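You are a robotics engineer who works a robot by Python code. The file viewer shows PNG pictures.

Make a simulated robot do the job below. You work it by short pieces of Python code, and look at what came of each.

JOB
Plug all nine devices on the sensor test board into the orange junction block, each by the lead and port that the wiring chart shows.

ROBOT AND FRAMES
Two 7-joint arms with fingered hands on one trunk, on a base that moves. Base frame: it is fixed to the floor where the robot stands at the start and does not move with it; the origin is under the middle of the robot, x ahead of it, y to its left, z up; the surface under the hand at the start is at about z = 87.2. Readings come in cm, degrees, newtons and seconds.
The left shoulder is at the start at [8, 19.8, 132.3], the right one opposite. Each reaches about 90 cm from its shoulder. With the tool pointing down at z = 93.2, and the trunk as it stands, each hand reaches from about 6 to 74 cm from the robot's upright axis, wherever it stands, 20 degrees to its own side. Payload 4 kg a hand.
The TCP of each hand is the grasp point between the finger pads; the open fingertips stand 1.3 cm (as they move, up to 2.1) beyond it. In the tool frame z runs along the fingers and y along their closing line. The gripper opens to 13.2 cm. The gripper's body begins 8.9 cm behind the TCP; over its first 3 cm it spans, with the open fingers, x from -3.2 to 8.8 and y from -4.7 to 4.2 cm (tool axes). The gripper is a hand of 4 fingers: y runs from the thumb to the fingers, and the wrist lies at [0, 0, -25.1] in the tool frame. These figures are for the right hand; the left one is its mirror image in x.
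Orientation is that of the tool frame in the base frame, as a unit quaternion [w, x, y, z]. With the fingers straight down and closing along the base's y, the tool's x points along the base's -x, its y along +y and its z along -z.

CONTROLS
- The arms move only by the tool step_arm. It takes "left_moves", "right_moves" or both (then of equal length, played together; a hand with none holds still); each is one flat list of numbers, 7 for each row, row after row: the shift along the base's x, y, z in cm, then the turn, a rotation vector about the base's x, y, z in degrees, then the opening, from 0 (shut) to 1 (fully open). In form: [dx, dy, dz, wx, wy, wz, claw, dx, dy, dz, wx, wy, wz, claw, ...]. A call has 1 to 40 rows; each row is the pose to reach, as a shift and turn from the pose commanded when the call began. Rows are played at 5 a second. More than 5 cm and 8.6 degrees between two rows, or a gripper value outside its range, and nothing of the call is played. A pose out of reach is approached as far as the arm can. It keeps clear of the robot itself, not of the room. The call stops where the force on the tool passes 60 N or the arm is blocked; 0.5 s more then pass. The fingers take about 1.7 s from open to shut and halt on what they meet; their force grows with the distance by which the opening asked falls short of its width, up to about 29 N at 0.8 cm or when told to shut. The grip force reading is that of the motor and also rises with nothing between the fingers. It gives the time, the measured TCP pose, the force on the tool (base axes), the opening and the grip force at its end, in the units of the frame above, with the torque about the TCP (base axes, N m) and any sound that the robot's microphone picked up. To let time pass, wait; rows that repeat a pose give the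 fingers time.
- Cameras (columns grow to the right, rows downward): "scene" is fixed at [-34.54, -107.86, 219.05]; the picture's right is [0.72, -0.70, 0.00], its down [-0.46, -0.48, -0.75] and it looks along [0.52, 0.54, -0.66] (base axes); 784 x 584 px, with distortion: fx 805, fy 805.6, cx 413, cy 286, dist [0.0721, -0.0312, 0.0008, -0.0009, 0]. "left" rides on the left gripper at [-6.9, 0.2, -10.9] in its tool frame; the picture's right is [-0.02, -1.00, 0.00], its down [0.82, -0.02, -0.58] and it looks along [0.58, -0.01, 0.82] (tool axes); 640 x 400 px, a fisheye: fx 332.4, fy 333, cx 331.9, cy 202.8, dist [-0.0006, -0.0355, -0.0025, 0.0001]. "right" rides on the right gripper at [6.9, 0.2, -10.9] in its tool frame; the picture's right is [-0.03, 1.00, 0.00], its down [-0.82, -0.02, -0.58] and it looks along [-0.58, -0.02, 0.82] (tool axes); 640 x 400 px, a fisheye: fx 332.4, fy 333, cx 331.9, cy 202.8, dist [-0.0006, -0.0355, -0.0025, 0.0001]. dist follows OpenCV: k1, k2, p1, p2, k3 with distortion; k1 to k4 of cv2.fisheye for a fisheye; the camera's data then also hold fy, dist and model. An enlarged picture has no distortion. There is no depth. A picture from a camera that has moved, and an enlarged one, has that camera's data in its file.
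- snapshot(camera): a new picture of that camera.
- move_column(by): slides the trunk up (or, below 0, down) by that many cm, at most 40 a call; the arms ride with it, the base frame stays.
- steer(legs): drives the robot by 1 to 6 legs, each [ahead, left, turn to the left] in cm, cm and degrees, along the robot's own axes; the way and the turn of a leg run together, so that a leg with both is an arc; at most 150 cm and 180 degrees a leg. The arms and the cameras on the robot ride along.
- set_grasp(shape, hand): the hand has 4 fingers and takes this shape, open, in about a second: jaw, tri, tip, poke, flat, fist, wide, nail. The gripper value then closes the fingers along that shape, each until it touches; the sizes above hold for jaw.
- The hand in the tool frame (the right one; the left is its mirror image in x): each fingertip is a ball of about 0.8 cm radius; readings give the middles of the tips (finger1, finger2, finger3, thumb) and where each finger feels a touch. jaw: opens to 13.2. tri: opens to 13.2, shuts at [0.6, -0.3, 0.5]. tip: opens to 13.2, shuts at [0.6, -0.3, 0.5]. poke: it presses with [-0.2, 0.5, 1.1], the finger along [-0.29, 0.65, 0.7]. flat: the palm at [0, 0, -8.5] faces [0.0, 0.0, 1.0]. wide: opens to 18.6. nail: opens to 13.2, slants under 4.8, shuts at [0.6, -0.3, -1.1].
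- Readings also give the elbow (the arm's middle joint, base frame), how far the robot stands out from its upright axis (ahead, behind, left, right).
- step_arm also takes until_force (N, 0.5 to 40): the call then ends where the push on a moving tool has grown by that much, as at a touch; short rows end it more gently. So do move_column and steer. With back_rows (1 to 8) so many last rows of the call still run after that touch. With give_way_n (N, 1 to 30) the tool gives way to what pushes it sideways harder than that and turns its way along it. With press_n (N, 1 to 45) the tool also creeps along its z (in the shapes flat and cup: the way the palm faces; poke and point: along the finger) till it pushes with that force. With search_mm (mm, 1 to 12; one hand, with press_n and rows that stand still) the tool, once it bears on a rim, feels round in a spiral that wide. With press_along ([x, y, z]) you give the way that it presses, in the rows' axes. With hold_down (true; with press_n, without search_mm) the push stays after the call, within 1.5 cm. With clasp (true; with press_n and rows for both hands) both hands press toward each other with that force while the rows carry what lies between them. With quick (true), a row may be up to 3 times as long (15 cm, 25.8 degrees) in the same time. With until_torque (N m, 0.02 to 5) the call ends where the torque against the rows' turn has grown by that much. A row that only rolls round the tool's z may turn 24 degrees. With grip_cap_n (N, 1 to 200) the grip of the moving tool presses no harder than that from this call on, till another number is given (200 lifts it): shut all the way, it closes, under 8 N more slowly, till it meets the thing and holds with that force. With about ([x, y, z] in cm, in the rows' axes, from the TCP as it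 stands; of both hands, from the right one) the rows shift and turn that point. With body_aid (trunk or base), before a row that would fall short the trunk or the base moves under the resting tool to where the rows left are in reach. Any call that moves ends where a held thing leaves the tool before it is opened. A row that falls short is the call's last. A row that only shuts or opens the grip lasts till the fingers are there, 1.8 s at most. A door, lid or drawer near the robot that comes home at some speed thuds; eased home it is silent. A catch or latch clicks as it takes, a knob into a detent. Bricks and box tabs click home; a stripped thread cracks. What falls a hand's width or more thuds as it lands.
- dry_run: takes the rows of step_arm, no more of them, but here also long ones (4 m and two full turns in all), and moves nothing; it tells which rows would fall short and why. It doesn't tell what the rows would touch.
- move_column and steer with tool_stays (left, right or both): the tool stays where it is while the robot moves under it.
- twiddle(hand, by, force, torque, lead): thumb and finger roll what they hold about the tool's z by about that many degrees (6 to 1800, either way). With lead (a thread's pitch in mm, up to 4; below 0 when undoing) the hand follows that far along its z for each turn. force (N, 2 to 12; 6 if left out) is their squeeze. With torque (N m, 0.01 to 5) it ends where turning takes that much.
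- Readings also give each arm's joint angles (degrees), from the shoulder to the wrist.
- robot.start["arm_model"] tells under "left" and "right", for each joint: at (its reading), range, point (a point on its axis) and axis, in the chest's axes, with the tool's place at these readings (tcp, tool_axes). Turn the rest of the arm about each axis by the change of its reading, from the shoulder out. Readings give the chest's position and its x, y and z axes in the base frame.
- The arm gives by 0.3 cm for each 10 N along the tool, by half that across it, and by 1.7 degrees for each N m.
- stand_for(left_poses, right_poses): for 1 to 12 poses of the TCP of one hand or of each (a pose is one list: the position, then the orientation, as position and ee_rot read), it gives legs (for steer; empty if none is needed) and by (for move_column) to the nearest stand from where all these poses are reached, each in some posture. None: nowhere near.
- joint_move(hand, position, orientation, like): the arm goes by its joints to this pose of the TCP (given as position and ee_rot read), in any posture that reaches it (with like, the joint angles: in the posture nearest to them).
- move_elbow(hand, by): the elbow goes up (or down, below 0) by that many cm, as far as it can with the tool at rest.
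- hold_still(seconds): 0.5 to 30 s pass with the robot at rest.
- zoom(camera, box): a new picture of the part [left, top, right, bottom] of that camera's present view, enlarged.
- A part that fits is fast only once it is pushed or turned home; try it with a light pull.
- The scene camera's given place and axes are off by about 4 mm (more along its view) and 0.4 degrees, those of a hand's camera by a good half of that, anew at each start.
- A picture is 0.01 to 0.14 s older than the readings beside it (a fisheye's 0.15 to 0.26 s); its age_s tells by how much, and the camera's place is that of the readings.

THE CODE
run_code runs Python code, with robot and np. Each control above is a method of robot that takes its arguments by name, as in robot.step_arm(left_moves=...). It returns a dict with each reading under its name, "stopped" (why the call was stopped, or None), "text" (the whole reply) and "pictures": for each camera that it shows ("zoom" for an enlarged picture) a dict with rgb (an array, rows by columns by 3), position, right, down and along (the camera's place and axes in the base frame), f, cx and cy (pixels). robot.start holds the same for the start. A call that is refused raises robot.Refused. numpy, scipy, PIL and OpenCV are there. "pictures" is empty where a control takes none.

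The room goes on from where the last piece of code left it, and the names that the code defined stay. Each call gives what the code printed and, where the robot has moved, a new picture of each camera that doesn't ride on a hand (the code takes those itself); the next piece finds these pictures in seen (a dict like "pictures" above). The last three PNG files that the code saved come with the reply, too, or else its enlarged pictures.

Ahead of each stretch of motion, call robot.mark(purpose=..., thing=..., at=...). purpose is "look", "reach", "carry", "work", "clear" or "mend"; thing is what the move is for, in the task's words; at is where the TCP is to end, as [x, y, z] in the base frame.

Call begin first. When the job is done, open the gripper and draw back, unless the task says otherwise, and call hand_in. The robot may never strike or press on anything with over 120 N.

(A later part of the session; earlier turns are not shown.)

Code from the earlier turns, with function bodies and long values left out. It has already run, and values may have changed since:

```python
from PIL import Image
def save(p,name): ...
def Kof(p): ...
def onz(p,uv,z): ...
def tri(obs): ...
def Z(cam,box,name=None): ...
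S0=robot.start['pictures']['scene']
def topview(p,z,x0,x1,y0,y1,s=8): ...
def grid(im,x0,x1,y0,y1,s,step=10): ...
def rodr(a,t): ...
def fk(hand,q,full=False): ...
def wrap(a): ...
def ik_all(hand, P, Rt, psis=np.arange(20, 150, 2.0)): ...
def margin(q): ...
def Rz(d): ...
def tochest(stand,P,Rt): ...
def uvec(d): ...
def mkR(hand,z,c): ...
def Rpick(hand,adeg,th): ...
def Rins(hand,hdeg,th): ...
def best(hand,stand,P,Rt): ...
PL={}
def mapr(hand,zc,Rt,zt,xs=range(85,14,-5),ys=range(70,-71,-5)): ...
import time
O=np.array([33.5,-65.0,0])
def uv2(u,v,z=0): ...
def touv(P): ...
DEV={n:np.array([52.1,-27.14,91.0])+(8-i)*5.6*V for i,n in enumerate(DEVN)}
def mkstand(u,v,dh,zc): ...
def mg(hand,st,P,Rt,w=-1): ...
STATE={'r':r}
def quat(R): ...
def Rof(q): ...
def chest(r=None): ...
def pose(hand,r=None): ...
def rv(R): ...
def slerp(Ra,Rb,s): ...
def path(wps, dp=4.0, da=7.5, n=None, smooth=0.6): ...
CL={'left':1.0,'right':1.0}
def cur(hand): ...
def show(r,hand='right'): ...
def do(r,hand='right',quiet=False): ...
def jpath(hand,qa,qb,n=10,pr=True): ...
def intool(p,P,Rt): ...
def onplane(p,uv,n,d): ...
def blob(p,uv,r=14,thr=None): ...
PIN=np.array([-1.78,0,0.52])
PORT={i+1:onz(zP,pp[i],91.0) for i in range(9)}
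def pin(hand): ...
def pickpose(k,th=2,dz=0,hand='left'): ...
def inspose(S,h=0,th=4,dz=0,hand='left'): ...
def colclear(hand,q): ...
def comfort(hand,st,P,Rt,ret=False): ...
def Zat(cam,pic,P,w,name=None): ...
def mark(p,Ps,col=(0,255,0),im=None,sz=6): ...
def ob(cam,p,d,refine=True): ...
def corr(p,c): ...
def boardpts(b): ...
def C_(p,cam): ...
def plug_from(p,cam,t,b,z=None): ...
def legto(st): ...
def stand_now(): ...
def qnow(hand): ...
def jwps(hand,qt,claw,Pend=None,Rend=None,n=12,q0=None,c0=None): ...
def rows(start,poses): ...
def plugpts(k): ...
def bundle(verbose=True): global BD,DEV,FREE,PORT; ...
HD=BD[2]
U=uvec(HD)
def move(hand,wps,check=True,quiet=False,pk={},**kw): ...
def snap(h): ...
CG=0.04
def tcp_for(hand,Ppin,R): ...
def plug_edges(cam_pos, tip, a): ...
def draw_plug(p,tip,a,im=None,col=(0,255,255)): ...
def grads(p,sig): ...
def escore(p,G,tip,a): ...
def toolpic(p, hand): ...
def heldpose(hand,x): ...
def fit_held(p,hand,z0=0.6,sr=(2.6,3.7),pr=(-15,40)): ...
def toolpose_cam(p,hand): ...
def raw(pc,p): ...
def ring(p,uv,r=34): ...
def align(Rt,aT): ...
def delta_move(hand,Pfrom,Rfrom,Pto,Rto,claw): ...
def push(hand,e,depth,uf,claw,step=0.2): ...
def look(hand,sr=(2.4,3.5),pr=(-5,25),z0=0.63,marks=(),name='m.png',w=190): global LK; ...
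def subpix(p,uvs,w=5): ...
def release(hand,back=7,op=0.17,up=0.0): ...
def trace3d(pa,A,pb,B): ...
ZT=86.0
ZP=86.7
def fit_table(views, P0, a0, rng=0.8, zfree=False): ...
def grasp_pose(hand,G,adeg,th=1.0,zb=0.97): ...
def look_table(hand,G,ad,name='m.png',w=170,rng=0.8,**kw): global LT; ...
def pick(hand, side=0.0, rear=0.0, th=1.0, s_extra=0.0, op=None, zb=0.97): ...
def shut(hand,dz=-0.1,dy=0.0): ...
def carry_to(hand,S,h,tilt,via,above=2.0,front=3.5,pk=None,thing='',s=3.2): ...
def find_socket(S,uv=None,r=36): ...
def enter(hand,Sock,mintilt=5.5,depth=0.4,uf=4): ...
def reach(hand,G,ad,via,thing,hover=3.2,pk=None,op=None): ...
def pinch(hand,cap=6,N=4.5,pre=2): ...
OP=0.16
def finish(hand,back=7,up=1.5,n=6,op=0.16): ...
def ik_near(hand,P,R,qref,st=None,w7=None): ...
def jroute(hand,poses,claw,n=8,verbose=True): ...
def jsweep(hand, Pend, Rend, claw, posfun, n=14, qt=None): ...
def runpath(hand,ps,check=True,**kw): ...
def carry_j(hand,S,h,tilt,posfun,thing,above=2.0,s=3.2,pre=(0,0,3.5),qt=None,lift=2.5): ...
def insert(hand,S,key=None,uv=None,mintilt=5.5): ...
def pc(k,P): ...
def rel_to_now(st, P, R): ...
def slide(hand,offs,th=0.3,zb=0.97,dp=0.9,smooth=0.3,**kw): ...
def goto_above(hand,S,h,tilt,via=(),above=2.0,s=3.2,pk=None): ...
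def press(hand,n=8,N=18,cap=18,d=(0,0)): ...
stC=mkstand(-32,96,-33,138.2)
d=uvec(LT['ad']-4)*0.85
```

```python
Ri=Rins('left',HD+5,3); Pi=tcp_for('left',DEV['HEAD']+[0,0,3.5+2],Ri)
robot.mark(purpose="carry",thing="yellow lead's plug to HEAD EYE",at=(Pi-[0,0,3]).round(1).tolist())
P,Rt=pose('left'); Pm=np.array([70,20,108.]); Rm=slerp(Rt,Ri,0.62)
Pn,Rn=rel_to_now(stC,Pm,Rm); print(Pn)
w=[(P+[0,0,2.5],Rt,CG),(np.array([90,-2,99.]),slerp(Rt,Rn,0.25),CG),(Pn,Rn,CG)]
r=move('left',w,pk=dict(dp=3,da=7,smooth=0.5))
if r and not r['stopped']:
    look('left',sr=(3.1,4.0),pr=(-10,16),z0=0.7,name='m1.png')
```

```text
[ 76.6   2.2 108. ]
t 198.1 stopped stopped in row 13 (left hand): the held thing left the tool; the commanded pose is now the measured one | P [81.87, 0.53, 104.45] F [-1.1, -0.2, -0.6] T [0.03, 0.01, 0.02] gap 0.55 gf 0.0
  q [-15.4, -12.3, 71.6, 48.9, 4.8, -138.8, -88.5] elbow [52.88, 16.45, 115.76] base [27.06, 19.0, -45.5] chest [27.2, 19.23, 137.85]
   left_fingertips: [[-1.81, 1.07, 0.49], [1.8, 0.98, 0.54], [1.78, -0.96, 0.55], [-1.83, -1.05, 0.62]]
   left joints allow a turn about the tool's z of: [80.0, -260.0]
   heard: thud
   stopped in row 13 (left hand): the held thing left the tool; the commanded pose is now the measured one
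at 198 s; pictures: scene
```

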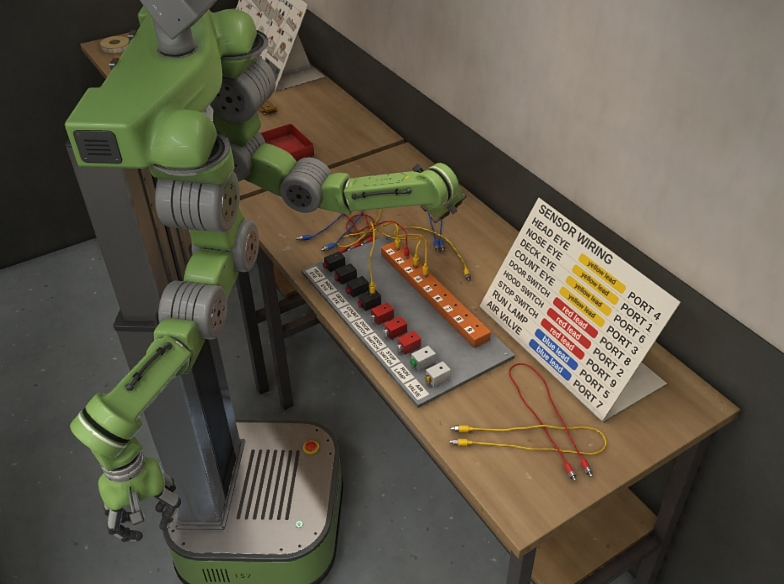

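```python
MISHAP=['yellow plug (port 4 lead) slipped and fell ~15 cm on the table']
s2=Z('scene',[385,200,505,300],'s.png'); pL=snap('left'); save(pL,'l.png')
```

```text
at 202 s; pictures: s.png, l.png
```

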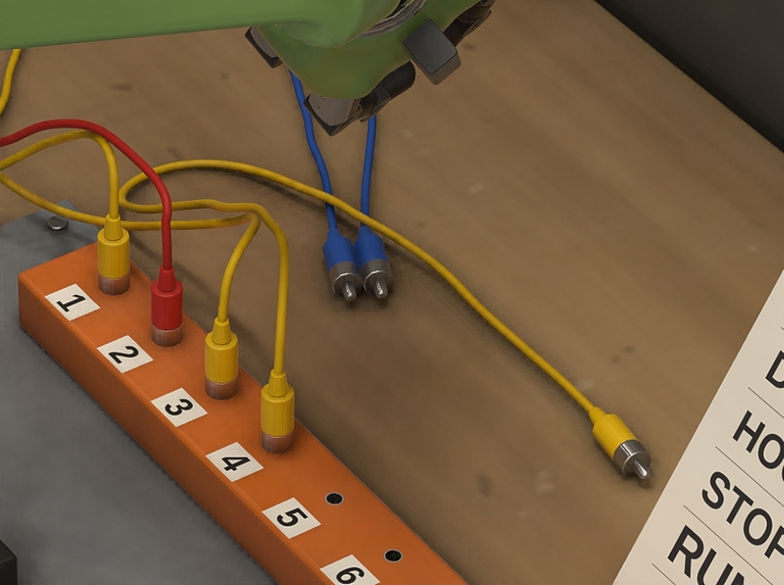

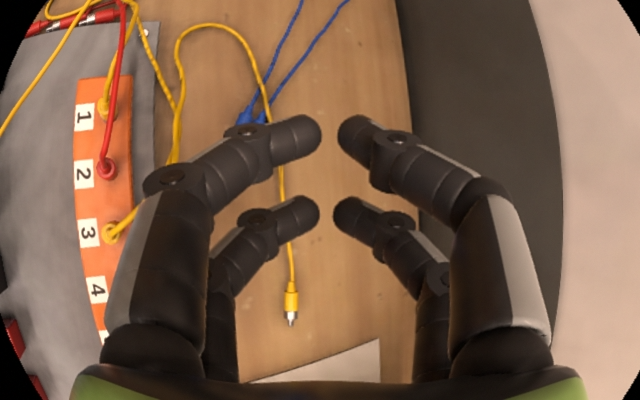

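```python
PL['Y2b'],L=plug_from(s2,'scene',(646,478),(593,409)); print(PL['Y2b'],L)
G,ad=PL['Y2b']; Pg,Rg=grasp_pose('left',G,ad,0.3); P,Rt=pose('left')
robot.mark(purpose="mend",thing="pick the dropped yellow plug again",at=Pg.round(1).tolist())
r=move('left',[(Pg+[0,1,10],Rg,OP),(Pg+[0,0,3.2],Rg,OP)])
look_table('left',G,ad);
```

```text
(array([ 85.17, -10.33,  86.7 ]), np.float64(-110.72915084613126)) 4.943453280929729
t 204.9 stopped None | P [85.86, -8.58, 90.56] F [0.2, 0.0, 0.2] T [-0.01, 0.05, -0.02] gap 2.1 gf 0.1
  q [3.2, 18.8, 45.2, 29.1, 37.7, -113.5, -120.5] elbow [63.37, 12.42, 117.8] base [27.07, 19.0, -45.5] chest [27.22, 19.24, 137.85]
   left_fingertips: [[-1.85, 1.77, 0.51], [1.8, 1.94, 0.47], [1.83, -1.76, 0.54], [-1.95, -1.8, 0.57]]
   left joints allow a turn about the tool's z of: [50.0, -300.0]
plug [ 84.21 -10.48  86.75] head -112.0 pitch 1.3 score 0.78 shift [-0.97 -0.15  0.05]
at 206 s; pictures: scene, m.png
```

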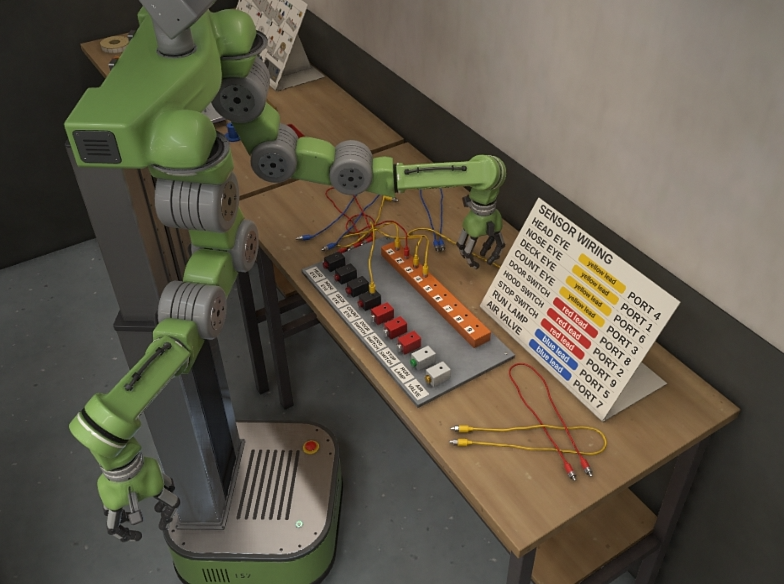

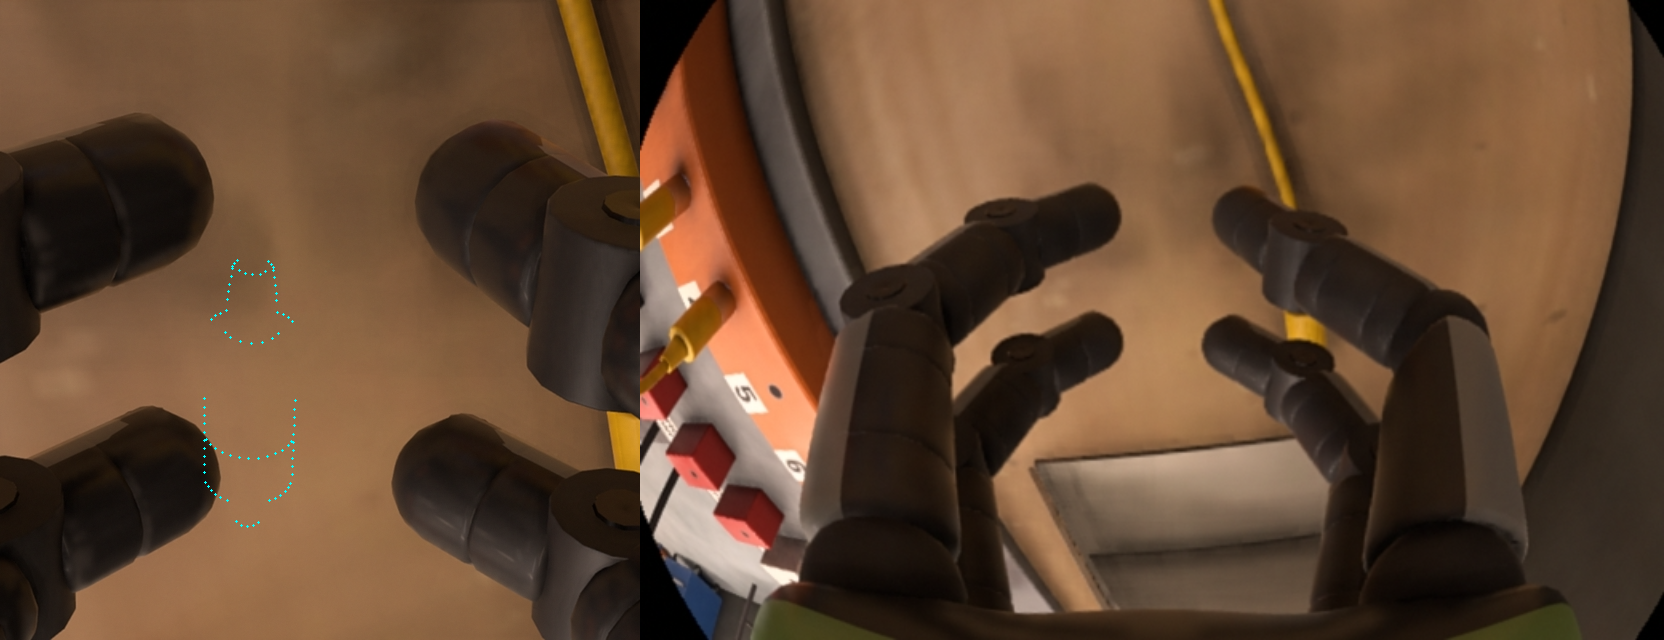

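```python
do(robot.hold_still(seconds=1.0),'left',quiet=True)
pL=snap('left'); lB=Z('left',[330,100,500,270],'lB.png'); s2=Z('scene',[440,220,520,290],'s.png')
```

```text
at 211 s; pictures: scene, lB.png, s.png
```

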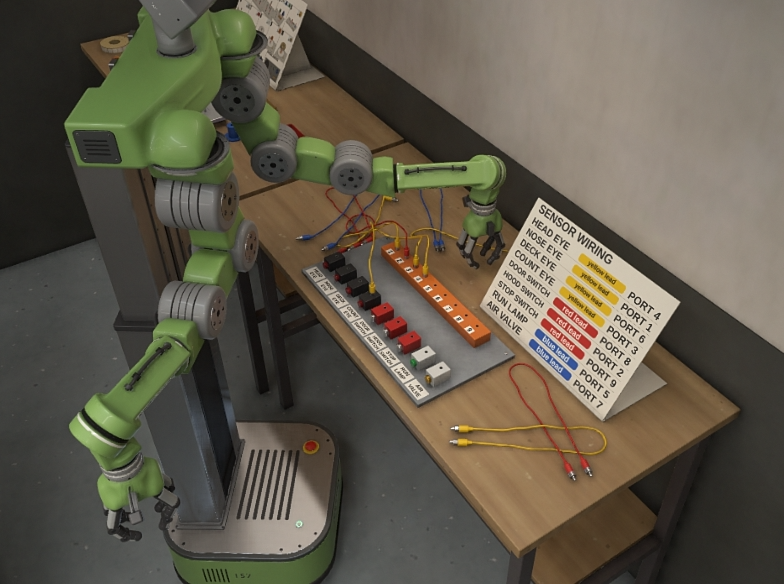

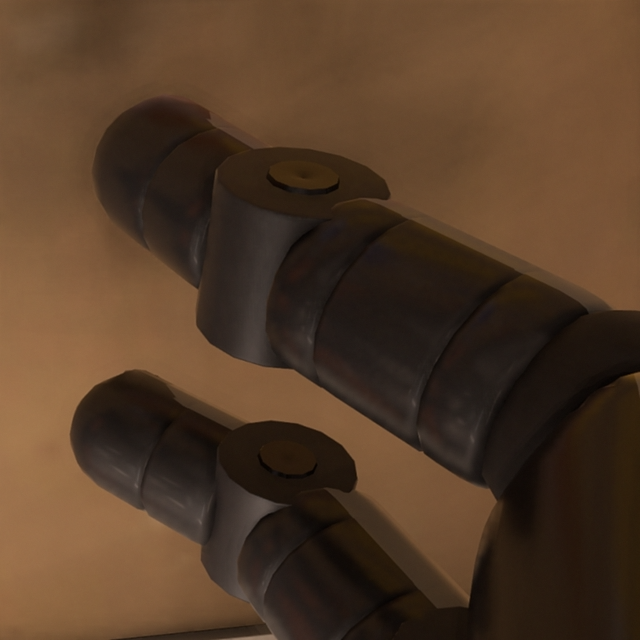

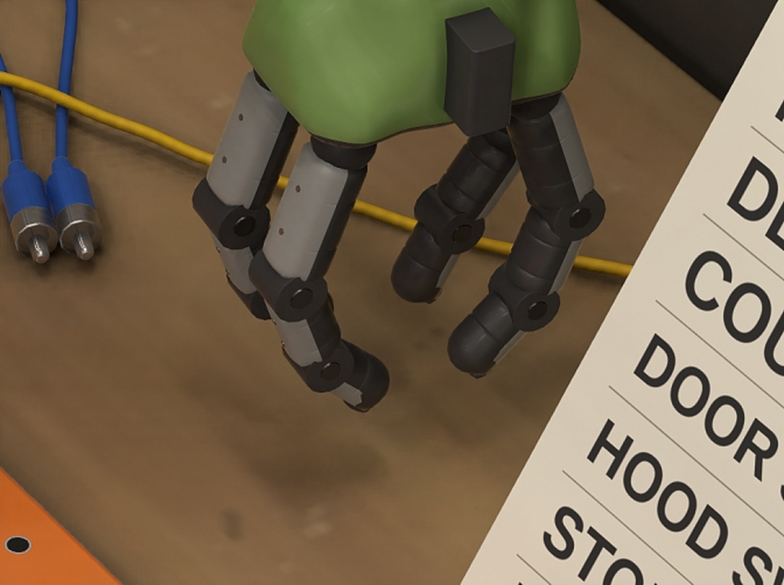

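```python
pL=snap('left'); save(pL,'l.png'); lB=Z('left',[380,0,640,260],'lB.png'); print(pL['age_s'], onz(C_(s2,'scene'),[(410,222),(520,250),(630,272)],86.4))
time.sleep(1.5); pL2=snap('left'); print(np.abs(pL2['rgb'].astype(int)-pL['rgb']).max()); save(pL2,'l2.png')
```

```text
0.196 [[93.58 -2.73 86.4 ]
 [95.01 -6.08 86.4 ]
 [96.64 -9.2  86.4 ]]
15
at 213 s; pictures: l.png, lB.png, l2.png
```

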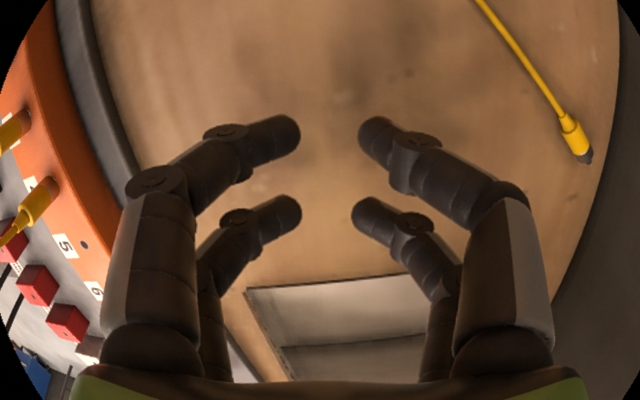

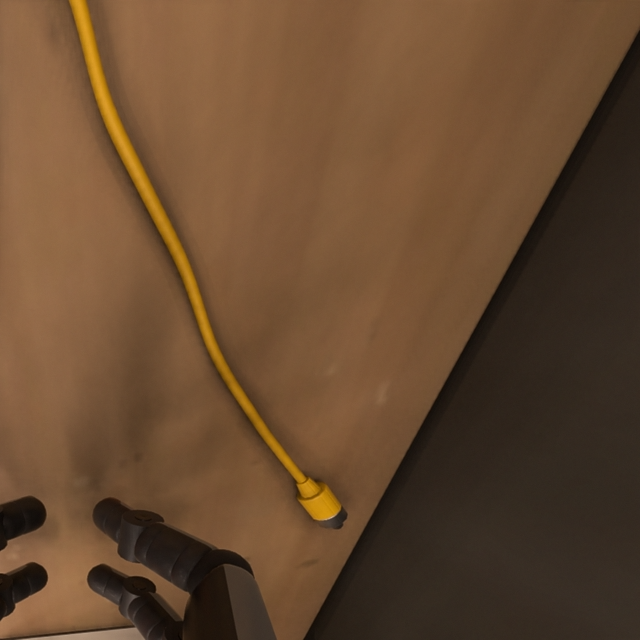

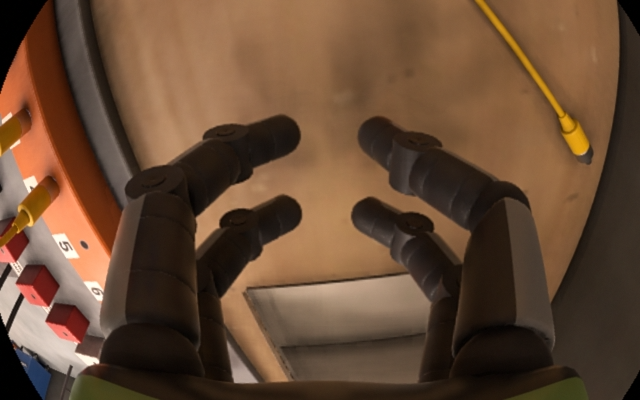

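```python
lC=Z('left',[540,95,620,175],'lC.png'); lc_=C_(lC,'left')
B_,T_=onz(C_(pL,'left'),[(561,114),(588,162)],ZP); print(B_,T_,np.linalg.norm(T_-B_)); a=(T_-B_)/np.linalg.norm(T_-B_)
G0=B_+a*1.58; a0=np.degrees(np.arctan2(a[1],a[0]))
G,ad,pt,sc,tip,a3=fit_table([lc_],G0,a0,0.6); print(G,ad,pt,sc,touv(G)); Image.fromarray(draw_plug(lc_,tip,a3)).save('lC.png')
print('edge',[touv(x).round(1) for x in onz(C_(lB,'left'),[(308,638),(470,335),(638,30)],ZT)])
# wall: top of the dark band seen by the scene camera and earlier hand views
for u in (60,61,62,63):
    print(u,onplane(C_(S0,'scene'),[(450,120),(600,228),(700,299)],U,u+O@U)[:,2])
```

```text
[ 98.95 -10.57  86.7 ] [101.53 -14.51  86.7 ] 4.710959556746861
[ 99.91 -11.98  86.7 ] -56.424362406803056 -0.13276908344402494 3.142560998081277 [55.35 64.48 86.7 ]
edge [array([60.4, 50.3, 86. ]), array([59.9, 71.1, 86. ]), array([59.9, 78.1, 86. ])]
60 [104.   104.42 104.7 ]
61 [103.03 103.45 103.74]
62 [102.06 102.48 102.77]
63 [101.09 101.52 101.81]
at 213 s; pictures: lC.png
```

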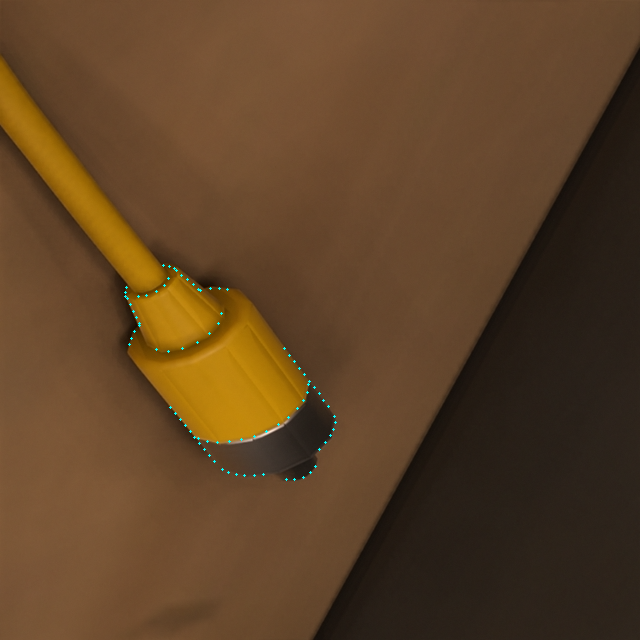

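```python
lD=Z('left',[540,250,640,400],'lD.png'); sW=Z('scene',[430,100,560,230],'sW.png'); sV=Z('scene',[700,380,784,450],'sV.png')
print({k:lD[k] for k in ('position','f','cx','cy')})
```

```text
{'position': array([ 88.06,  -2.02, 101.68]), 'f': 323.6, 'cx': -54.1, 'cy': -54.1}
at 213 s; pictures: lD.png, sW.png, sV.png
```

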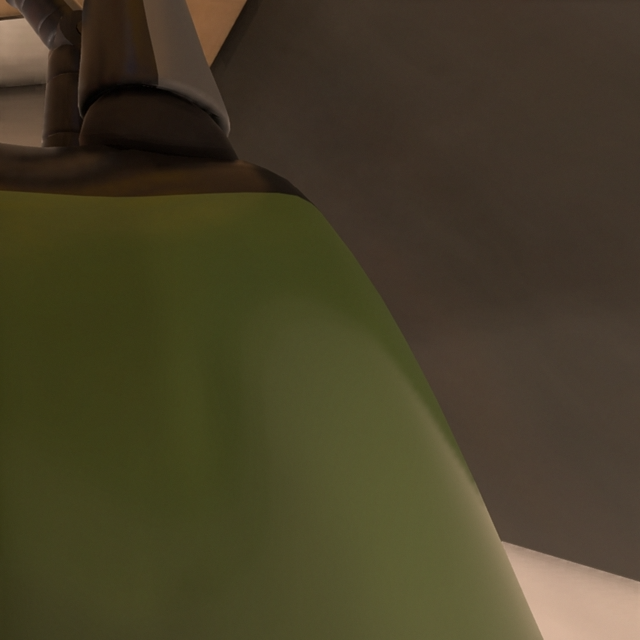

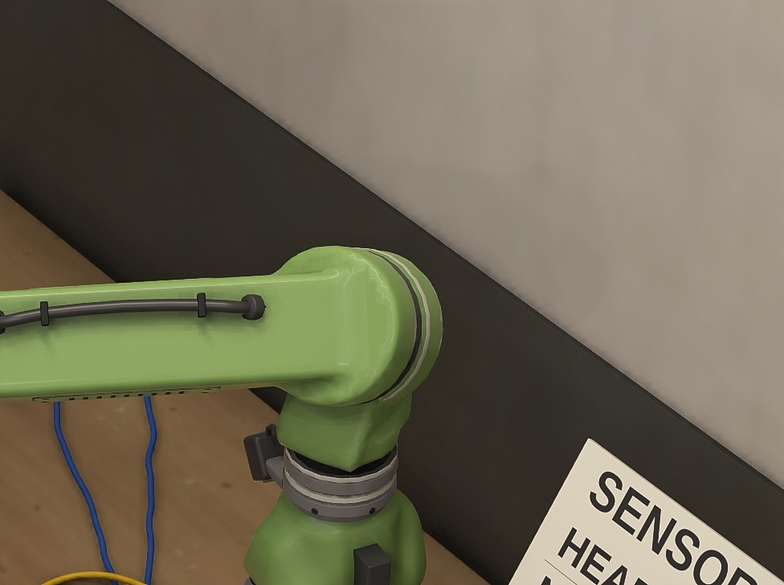

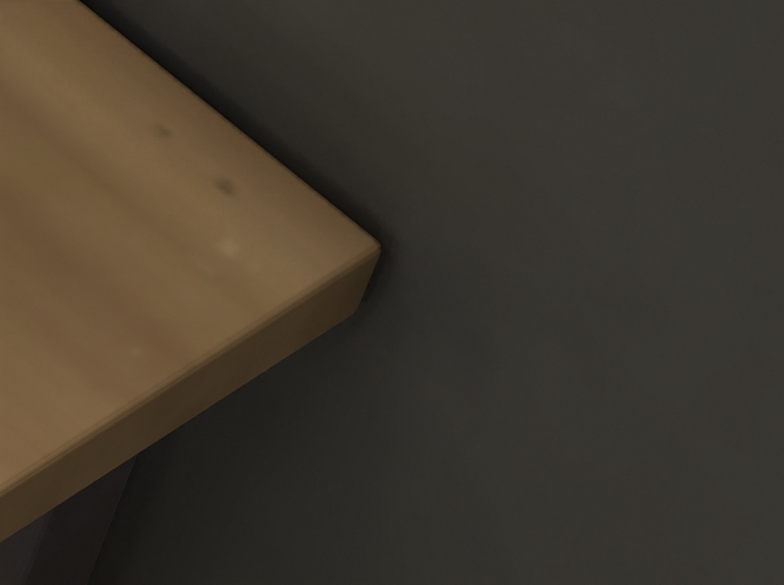

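```python
for u in (60,61,62,63,64):
    print(u,onplane(C_(sW,'scene'),[(107,0),(445,243),(783,490)],U,u+O@U)[:,2],onplane(C_(lD,'left'),[(503,541),(638,573)],U,u+O@U)[:,2])
PL['Y2b']=(G,ad)
Pg,Rg=grasp_pose('left',G,ad,0.3)
for (u,v,dh) in [(-20,76,-35),(-18,76,-35),(-18,72,-35),(-19,74,-45)]:
    st=mkstand(u,v,dh,137.85); print((u,v,dh),comfort('left',st,Pg,Rg,True),legto(st))
```

```text
60 [106.05 106.13 105.96] [105.03 104.88]
61 [105.1  105.18 105.01] [105.21 105.05]
62 [104.15 104.22 104.05] [105.4  105.23]
63 [103.19 103.27 103.1 ] [105.59 105.41]
64 [102.24 102.32 102.14] [105.77 105.58]
(-20, 76, -35) (-1, None) [4.679731717953251, -3.228284102333227, -0.2559638309516288]
(-18, 76, -35) (21, [13, 51, 6, 23, 29, -95, -85]) [6.320595483823939, -2.0847926268738988, -0.2559638309516288]
(-18, 72, -35) (25, [17, 42, 15, 27, 31, -101, -86]) [8.6075784347426, -5.366520158615284, -0.2559638309516288]
(-19, 74, -45) (34, [28, 38, 14, 36, 34, -106, -85]) [7.002256017749297, -3.706960430213308, -10.255963830951629]
at 213 s; pictures: none, as the robot has not moved
```

```python
stD=mkstand(-17.5,72,-35,137.85)
Ph=Pg-U*3+[0,0,7]; Pn,Rn=rel_to_now(stD,Ph,Rg); print(Pn)
robot.mark(purpose="mend",thing="pick the dropped yellow plug again",at=Pg.round(1).tolist())
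P,Rt=pose('left')
r=move('left',[(P+[3,4,3.5],slerp(Rt,Rn,0.4),OP),(Pn,Rn,OP)])
if r:
    do(robot.steer(legs=[legto(stD)]),'left')
    r=move('left',[(Pg-U*1.2+[0,0,3.2],Rg,OP)])
    look_table('left',G,ad)
```

```text
[93.38  0.36 94.48]
t 214.8 stopped None | P [93.31, 0.29, 94.44] F [0.2, -0.2, 0.3] T [-0.01, 0.01, 0.0] gap 2.1 gf 0.0
  q [15.8, 19.9, 53.6, 21.2, 38.9, -115.8, -77.3] elbow [66.83, 16.09, 120.72] base [27.07, 19.0, -45.5] chest [27.2, 19.34, 137.87]
   left_fingertips: [[-1.85, 1.77, 0.51], [1.8, 1.94, 0.47], [1.83, -1.76, 0.54], [-1.95, -1.8, 0.57]]
   left joints allow a turn about the tool's z of: [100.0, -250.0]
t 216.6 stopped None | P [95.8, -10.15, 94.45] F [0.5, -0.1, -0.6] T [-0.04, -0.03, 0.04] gap 2.1 gf 0.0
  q [15.7, 19.6, 53.9, 21.3, 38.9, -116.0, -77.3] elbow [69.11, 5.94, 120.55] base [29.87, 9.59, -46.3] chest [29.86, 8.96, 137.94]
   left_fingertips: [[-1.85, 1.77, 0.51], [1.8, 1.94, 0.47], [1.83, -1.76, 0.54], [-1.95, -1.8, 0.57]]
t 217.8 stopped None | P [97.67, -10.01, 90.7] F [0.4, 0.8, 0.0] T [-0.04, -0.01, 0.0] gap 2.1 gf 0.0
  q [16.7, 27.7, 41.1, 19.6, 34.3, -107.0, -82.9] elbow [70.87, 5.16, 120.16] base [29.86, 9.64, -46.3] chest [29.76, 9.39, 137.89]
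   left_fingertips: [[-1.85, 1.77, 0.51], [1.8, 1.94, 0.47], [1.83, -1.76, 0.54], [-1.95, -1.8, 0.57]]
   left joints allow a turn about the tool's z of: [90.0, -260.0]
plug [ 99.76 -12.01  86.75] head -56.6 pitch 0.4 score 2.97 shift [-0.14 -0.02  0.05]
at 218 s; pictures: scene, m.png
```

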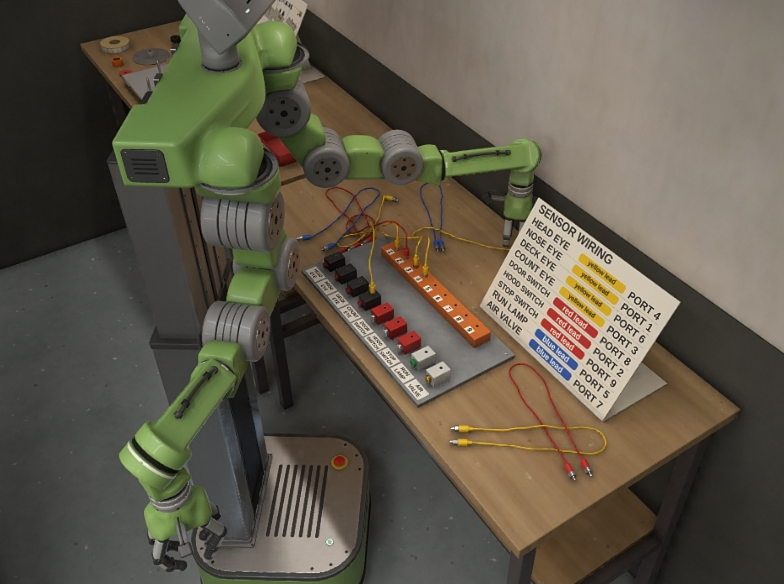

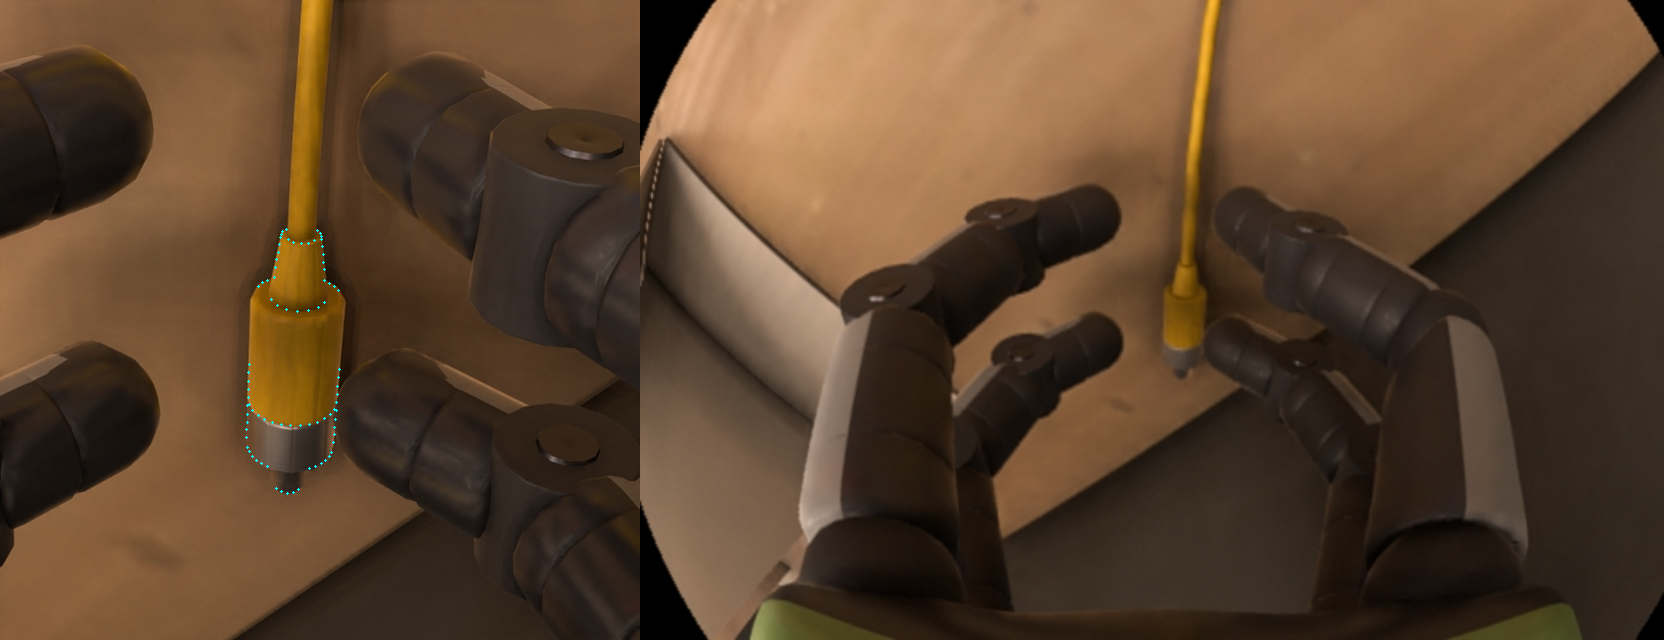

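```python
r=slide('left',[(-0.15,-0.15,1.6),(-0.15,-0.15,0.15)],smooth=0,until_force=5)
if not r['stopped']:
    r=pinch('left')
    look('left',sr=(2.5,3.7),pr=(-4,8),z0=0.65,name='m1.png')
```

```text
t 219.6 stopped None | P [98.84, -10.78, 87.62] F [0.7, -0.4, -0.4] T [0.04, -0.02, -0.04] gap 2.1 gf 0.1
  q [16.5, 36.3, 28.4, 17.7, 30.0, -98.2, -87.2] elbow [72.79, 4.28, 120.24] base [29.86, 9.64, -46.3] chest [29.8, 9.38, 137.89]
   left_fingertips: [[-1.85, 1.77, 0.51], [1.8, 1.94, 0.47], [1.83, -1.76, 0.54], [-1.95, -1.8, 0.57]]
   left joints allow a turn about the tool's z of: [90.0, -260.0]
t 220.9 stopped None | P [98.84, -10.72, 87.33] F [-0.1, 0.1, 3.4] T [-0.03, -0.05, 0.02] gap 1.19 gf 6.2
  q [16.5, 36.5, 27.8, 17.7, 29.7, -97.7, -87.5] elbow [72.95, 4.25, 120.41] base [29.86, 9.64, -46.3] chest [29.71, 9.41, 137.89]
   left_fingertips: [[-1.85, 1.09, 0.4], [1.85, 1.34, 0.34], [1.89, -1.34, 0.44], [-1.92, -1.06, 0.39]]
   left_touch: [-, [1.75, 0.77, 0.97], [1.71, -0.88, 0.87], -]
   left joints allow a turn about the tool's z of: [90.0, -260.0]
held s,pitch,y,yaw,z [ 2.77  1.63 -0.05  0.    0.59] score 3.05 | tip [101.43 -14.56  86.76] axis [ 0.55 -0.84 -0.02]
at 221 s; pictures: scene, m1.png
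```

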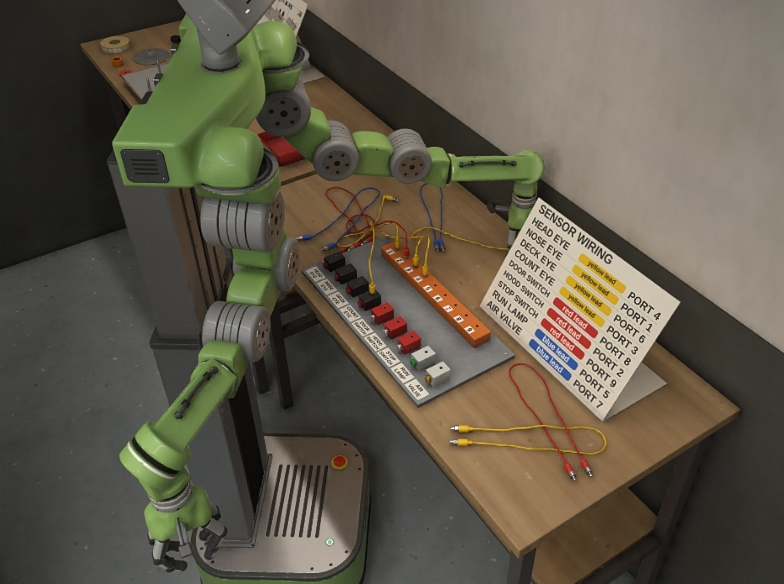

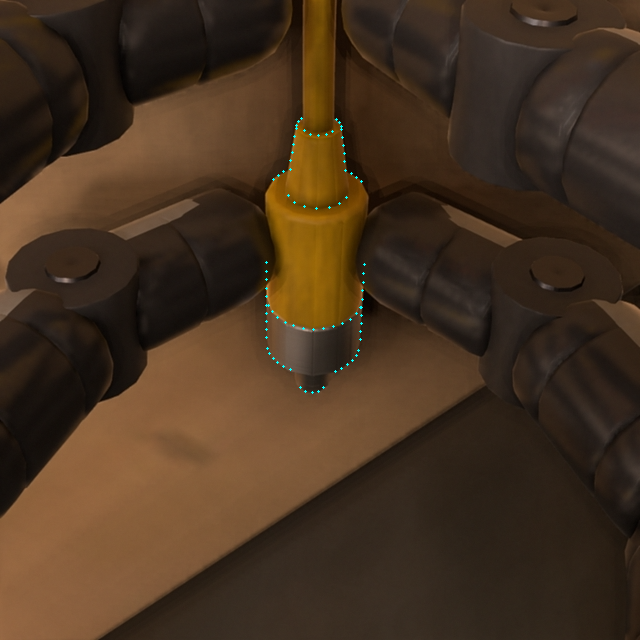

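```python
Ri=Rins('left',HD+5,3); Pi=tcp_for('left',DEV['HEAD']+[0,0,2.85+2],Ri)
robot.mark(purpose="carry",thing="yellow lead's plug to HEAD EYE",at=(Pi-[0,0,3]).round(1).tolist())
P,Rt=pose('left'); Pn=np.array([87,-5,107.]); Rn=slerp(Rt,Ri,0.5)
w=[(P+[-0.5,0.3,2.5],Rt,CG),(np.array([93,-6,97.]),slerp(Rt,Rn,0.3),CG),(Pn,Rn,CG)]
r=move('left',w,pk=dict(dp=3,da=7,smooth=0.5))
def held(hand):
    r=STATE['r']; t=np.array(r[hand+'_fingertips']); return abs(t[1,1]-t[2,1])>2.1 and r[hand+'_grasp_force']>2
if r and held('left') and not r['stopped']:
    r=do(robot.steer(legs=[legto(stC)]),'left')
    if held('left') and not r['stopped']:
        r=goto_above('left',DEV['HEAD'],5,3,[((68,20,107),0.7),((60.5,17.5,102),1.0)],s=2.85,pk=dict(dp=3,da=7,smooth=0.5))
        look('left',sr=(2.5,3.3),pr=(-12,20),z0=0.7,marks=[DEV['HEAD']]); save(LK['p'],'l.png'); s2=Z('scene',[290,160,490,310],'s.png')
```

```text
t 224.4 stopped None | P [86.94, -4.95, 106.99] F [-0.8, 0.3, -0.6] T [0.0, 0.02, -0.01] gap 0.6 gf 4.9
  q [-10.8, -23.2, 76.9, 57.6, -5.7, -128.8, -112.8] elbow [54.41, 10.07, 115.45] base [29.86, 9.64, -46.3] chest [29.64, 9.3, 137.79]
   left_fingertips: [[-1.77, 0.73, 0.33], [1.8, 1.17, 0.48], [1.89, -1.34, 0.44], [-1.88, -0.7, 0.41]]
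   left_touch: [-, [1.78, 0.63, 0.65], [1.86, -0.69, 0.56], -]
   left joints allow a turn about the tool's z of: [60.0, -280.0]
t 226.7 stopped stopped in leg 1: the held thing left the tool; the commanded pose is now the measured one | P [85.65, -2.12, 106.81] F [0.6, -0.3, 1.4] T [0.02, 0.01, 0.04] gap 0.5 gf 0.1
  q [-11.4, -23.3, 77.4, 57.6, -5.3, -129.9, -112.1] elbow [52.2, 13.46, 115.62] base [28.11, 13.22, -46.0] chest [28.75, 11.82, 137.84]
   left_fingertips: [[-1.85, 0.99, 0.51], [1.94, 1.28, 0.65], [1.81, -1.21, 0.53], [-1.92, -1.03, 0.5]]
   left_touch: [-, [1.87, 0.75, 0.72], [1.88, -0.68, 0.65], -]
   stopped in leg 1: the held thing left the tool; the commanded pose is now the measured one
at 227 s; pictures: scene
```

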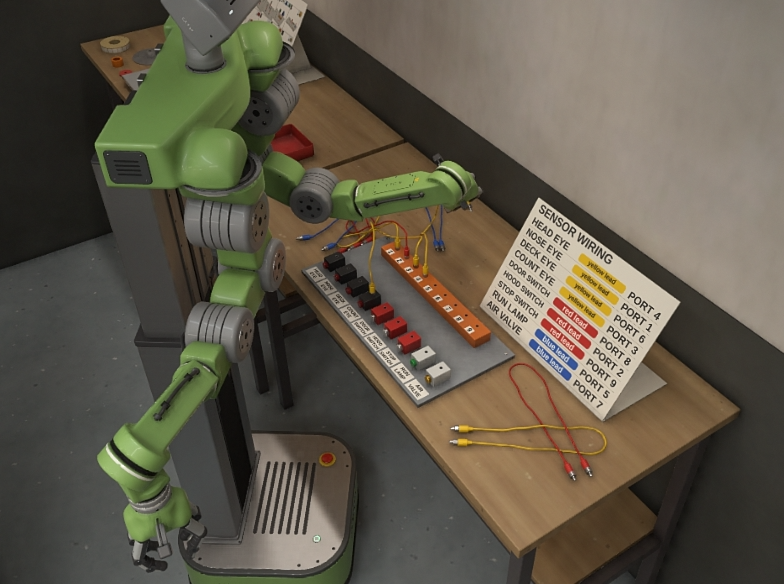

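```python
r=do(robot.step_arm(left_moves=[0,0,0,0,0,0,0.0],grip_cap_n=6),'left'); CL['left']=0.0
look('left',sr=(2.4,3.4),pr=(-12,20),z0=0.7);
```

```text
t 230.1 stopped None | P [84.95, -1.15, 107.23] F [-0.1, 0.4, -1.6] T [0.01, 0.02, 0.0] gap 0.18 gf 6.5
  q [-10.9, -23.8, 77.3, 58.1, -5.6, -129.1, -112.6] elbow [52.29, 13.48, 115.45] base [27.91, 12.8, -46.0] chest [27.65, 12.73, 137.82]
   left_fingertips: [[-1.77, 0.54, 0.36], [1.81, 1.21, 0.62], [1.79, -1.19, 0.47], [-1.92, -0.51, 0.42]]
   left_touch: [-, [1.87, 0.78, 0.67], [1.91, -0.73, 0.63], -]
   left joints allow a turn about the tool's z of: [60.0, -280.0]
held s,pitch,y,yaw,z [  2.88 -12.15  -0.03  -0.77   0.82] score 2.65 | tip [ 84.64  -4.86 104.35] axis [-0.22 -0.87 -0.44]
at 230 s; pictures: scene, m.png
```

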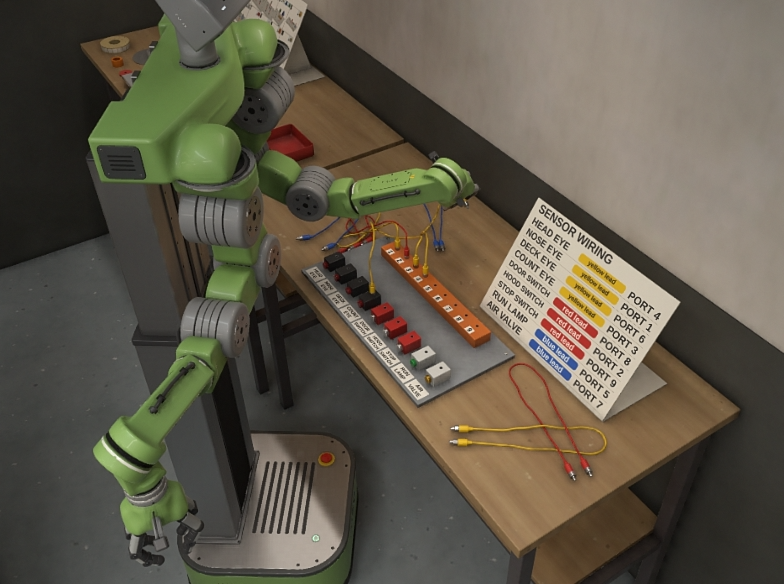

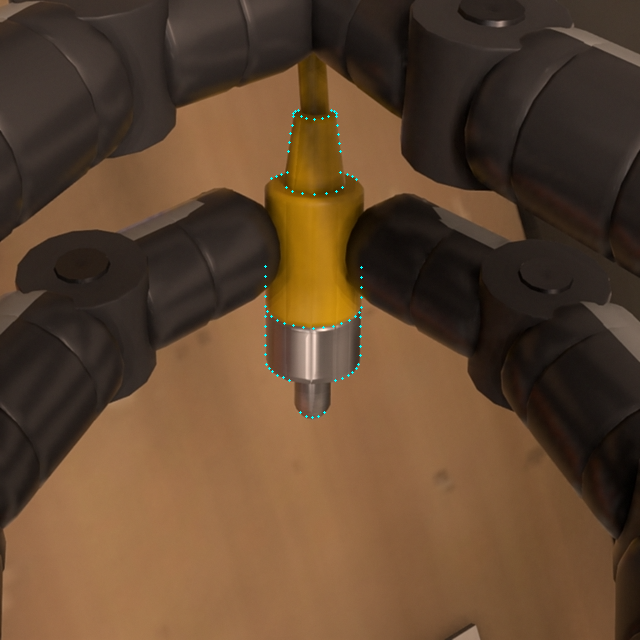

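```python
p=snap('left'); save(p,'a.png'); ps=snap('scene'); save(ps,'b.png')
```

```text
at 230 s; pictures: a.png, b.png
```

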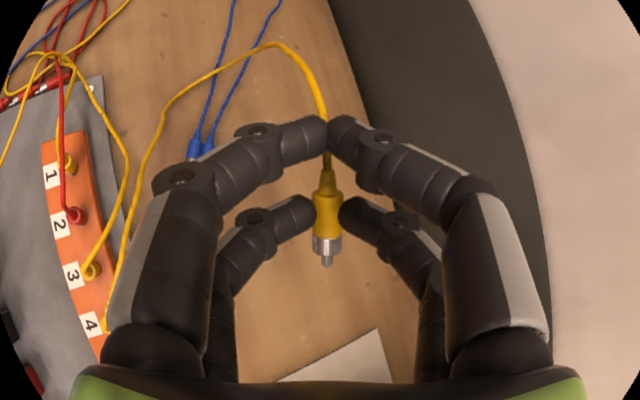

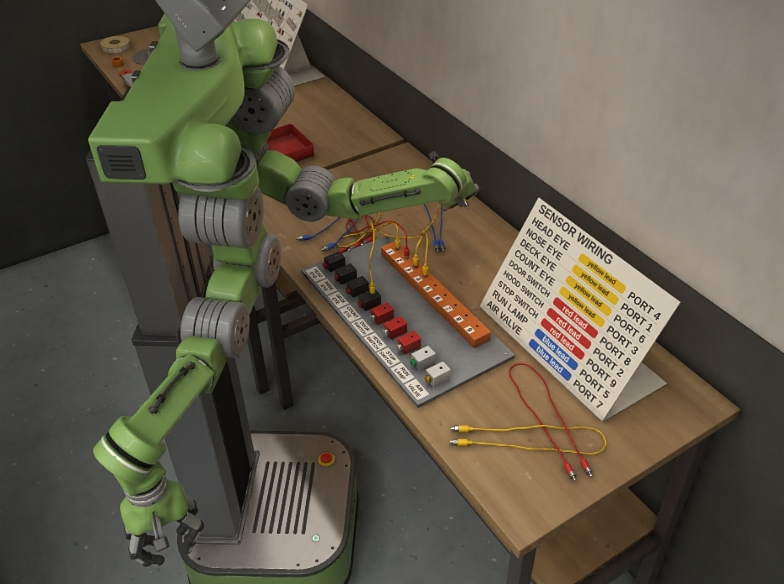

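```python
print(STATE['r']['text']); print(PIN, stC, legto(stC), DEV, PORT, CL)
```

```text
t: 230.1
left_position: [84.95, -1.15, 107.23]
left_ee_rot: [0.424, -0.523, 0.739, -0.023]
left_ft_force: [-0.1, 0.4, -1.6]
left_mean force: [-0.21, 0.03, -0.14]
left_wrist_torque: [0.01, 0.02, 0.0]
left_finger_gap: 0.18
left_grasp_force: 6.5
left_shape: tip
left_fingertips: [[-1.77, 0.54, 0.36], [1.81, 1.21, 0.62], [1.79, -1.19, 0.47], [-1.92, -0.51, 0.42]]
left_touch: [-, [1.87, 0.78, 0.67], [1.91, -0.73, 0.63], -]
left_joint angles: [-10.9, -23.8, 77.3, 58.1, -5.6, -129.1, -112.6]
left_elbow: [52.29, 13.48, 115.45]
right_position: [-13.47, -30.23, 101.16]
right_ee_rot: [0.01, -0.576, 0.817, -0.01]
right_ft_force: [-0.8, -0.3, 0.2]
right_mean force: [-0.01, 0.08, -0.05]
right_wrist_torque: [-0.01, 0.0, -0.03]
right_finger_gap: 2.65
right_grasp_force: 0.1
right_shape: tip
right_fingertips: [[1.76, 2.09, 0.52], [-1.77, 2.15, 0.52], [-1.81, -2.11, 0.46], [1.77, -2.12, 0.52]]
right_joint angles: [99.0, -23.4, 96.2, 34.1, 53.9, -138.2, 107.7]
right_elbow: [10.55, -12.64, 120.89]
left joints allow a turn about the tool's z of: [60.0, -280.0]
trunk travel left (down, up): [-78.8, 5.2]
robot x, y, heading: [27.91, 12.8, -46.0]
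stands out: [55.4, 27.5, 34.2, 68.9]
chest position: [27.65, 12.73, 137.82]
chest axes: [[0.6962, -0.7179, -0.0009], [0.7179, 0.6962, 0.001], [-0.0001, -0.0013, 1.0]]
[-1.78  0.    0.52] (np.float64(19.978333213416835), np.float64(35.28541532701859), np.float64(-43.75596383095163), 138.2) [-21.487533613637236, 10.337495698261302, 2.244036169048371] {'HEAD': array([60.9 , 17.34, 90.22]), 'NOSE': array([59.83, 11.74, 90.22]), 'DECK': array([58.76,  6.13, 90.22]), 'COUNT': array([57.7 ,  0.52, 90.22]), 'DOOR': array([56.63, -5.09, 90.22]), 'HOOD': array([ 55.57, -10.7 ,  90.22]), 'STOP': array([ 54.5 , -16.31,  90.22]), 'RUN': array([ 53.43, -21.92,  90.22]), 'AIR': array([ 52.37, -27.52,  90.22])} {1: array([73.81,  8.74, 90.25]), 2: array([73.03,  4.61, 90.25]), 3: array([72.24,  0.48, 90.25]), 4: array([71.46, -3.65, 90.25]), 5: array([70.67, -7.78, 90.25]), 6: array([ 69.89, -11.91,  90.25]), 7: array([ 69.1 , -16.04,  90.25]), 8: array([ 68.31, -20.17,  90.25]), 9: array([ 67.53, -24.3 ,  90.25])} {'left': 0.0, 'right': 0.2}
at 230 s; pictures: none, as the robot has not moved
```

```python
Ri=Rins('left',HD,2); Pi=tcp_for('left',DEV['HEAD']+[0,0,4.9],Ri)
robot.mark(purpose="carry",thing="yellow lead from port 4 to HEAD EYE",at=Pi.round(1).tolist())
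r=do(robot.steer(legs=[legto(stC)]),'left')
if r['stopped'] is None:
    print(pose('left'))
look('left',sr=(2.5,3.3),pr=(-25,10),z0=0.75)
```

```text
t 232.4 stopped None | P [77.53, 23.63, 107.22] F [0.1, -0.7, -0.6] T [0.0, 0.0, -0.01] gap 0.18 gf 6.1
  q [-10.9, -23.8, 77.3, 58.2, -5.6, -129.1, -112.6] elbow [44.62, 36.66, 115.36] base [19.61, 35.4, -43.7] chest [19.71, 35.38, 137.93]
   left_fingertips: [[-1.77, 0.54, 0.36], [1.81, 1.21, 0.62], [1.79, -1.19, 0.47], [-1.92, -0.51, 0.42]]
   left_touch: [-, [1.9, 0.73, 0.75], [1.86, -0.72, 0.6], -]
(array([ 77.53,  23.63, 107.22]), array([[-0.06, -0.77,  0.63],
       [-0.8 ,  0.42,  0.44],
       [-0.6 , -0.48, -0.64]]))
held s,pitch,y,yaw,z [  2.9  -13.59  -0.03  -0.6    0.86] score 2.44 | tip [ 77.44  19.92 104.44] axis [-0.2  -0.88 -0.43]
at 232 s; pictures: scene, m.png
```

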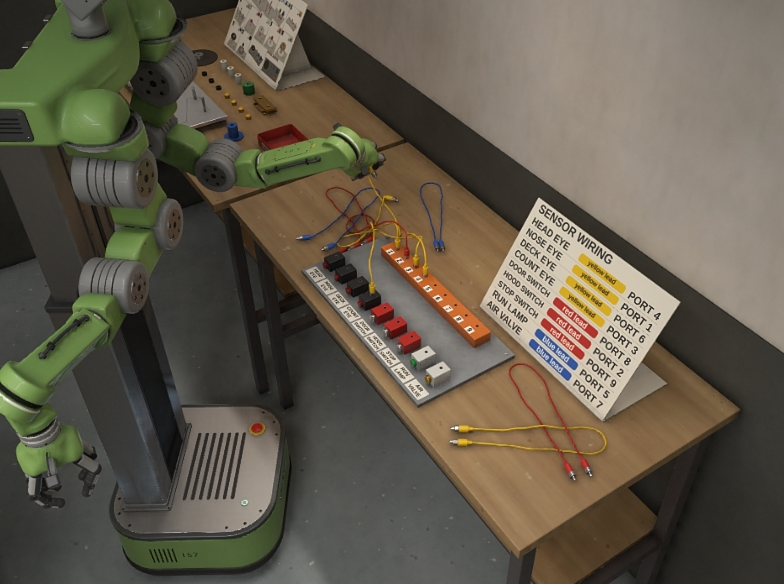

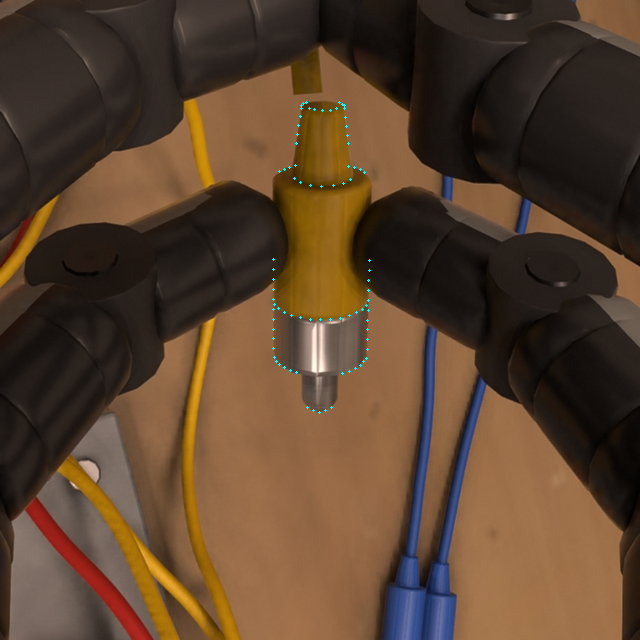

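```python
r=goto_above('left',DEV['HEAD'],5,0,[((68,20,107),0.7),((60.8,17.5,102),1.0)],s=2.85,above=2.2)
look('left',sr=(2.5,3.3),pr=(-25,10),z0=0.8,marks=[DEV['HEAD'],DEV['NOSE']]); save(LK['p'],'a.png')
```

```text
t 235.9 stopped None | P [60.19, 17.18, 97.24] F [0.5, -0.3, -0.2] T [0.04, 0.0, -0.01] gap 0.17 gf 6.1
  q [-55.5, -41.9, 57.5, 56.0, -51.2, -114.3, -124.0] elbow [39.75, 47.07, 110.16] base [19.61, 35.39, -43.7] chest [19.83, 35.15, 137.78]
   left_fingertips: [[-1.77, 0.54, 0.36], [1.81, 1.21, 0.62], [1.79, -1.19, 0.47], [-1.92, -0.51, 0.42]]
   left_touch: [-, [1.9, 0.53, 0.79], [1.88, -0.74, 0.72], -]
   left joints allow a turn about the tool's z of: [50.0, -300.0]
held s,pitch,y,yaw,z [  2.92 -17.21  -0.04  -0.28   0.9 ] score 2.63 | tip [60.35 17.04 92.55] axis [-0.3   0.03 -0.96]
at 236 s; pictures: scene, m.png, a.png
```

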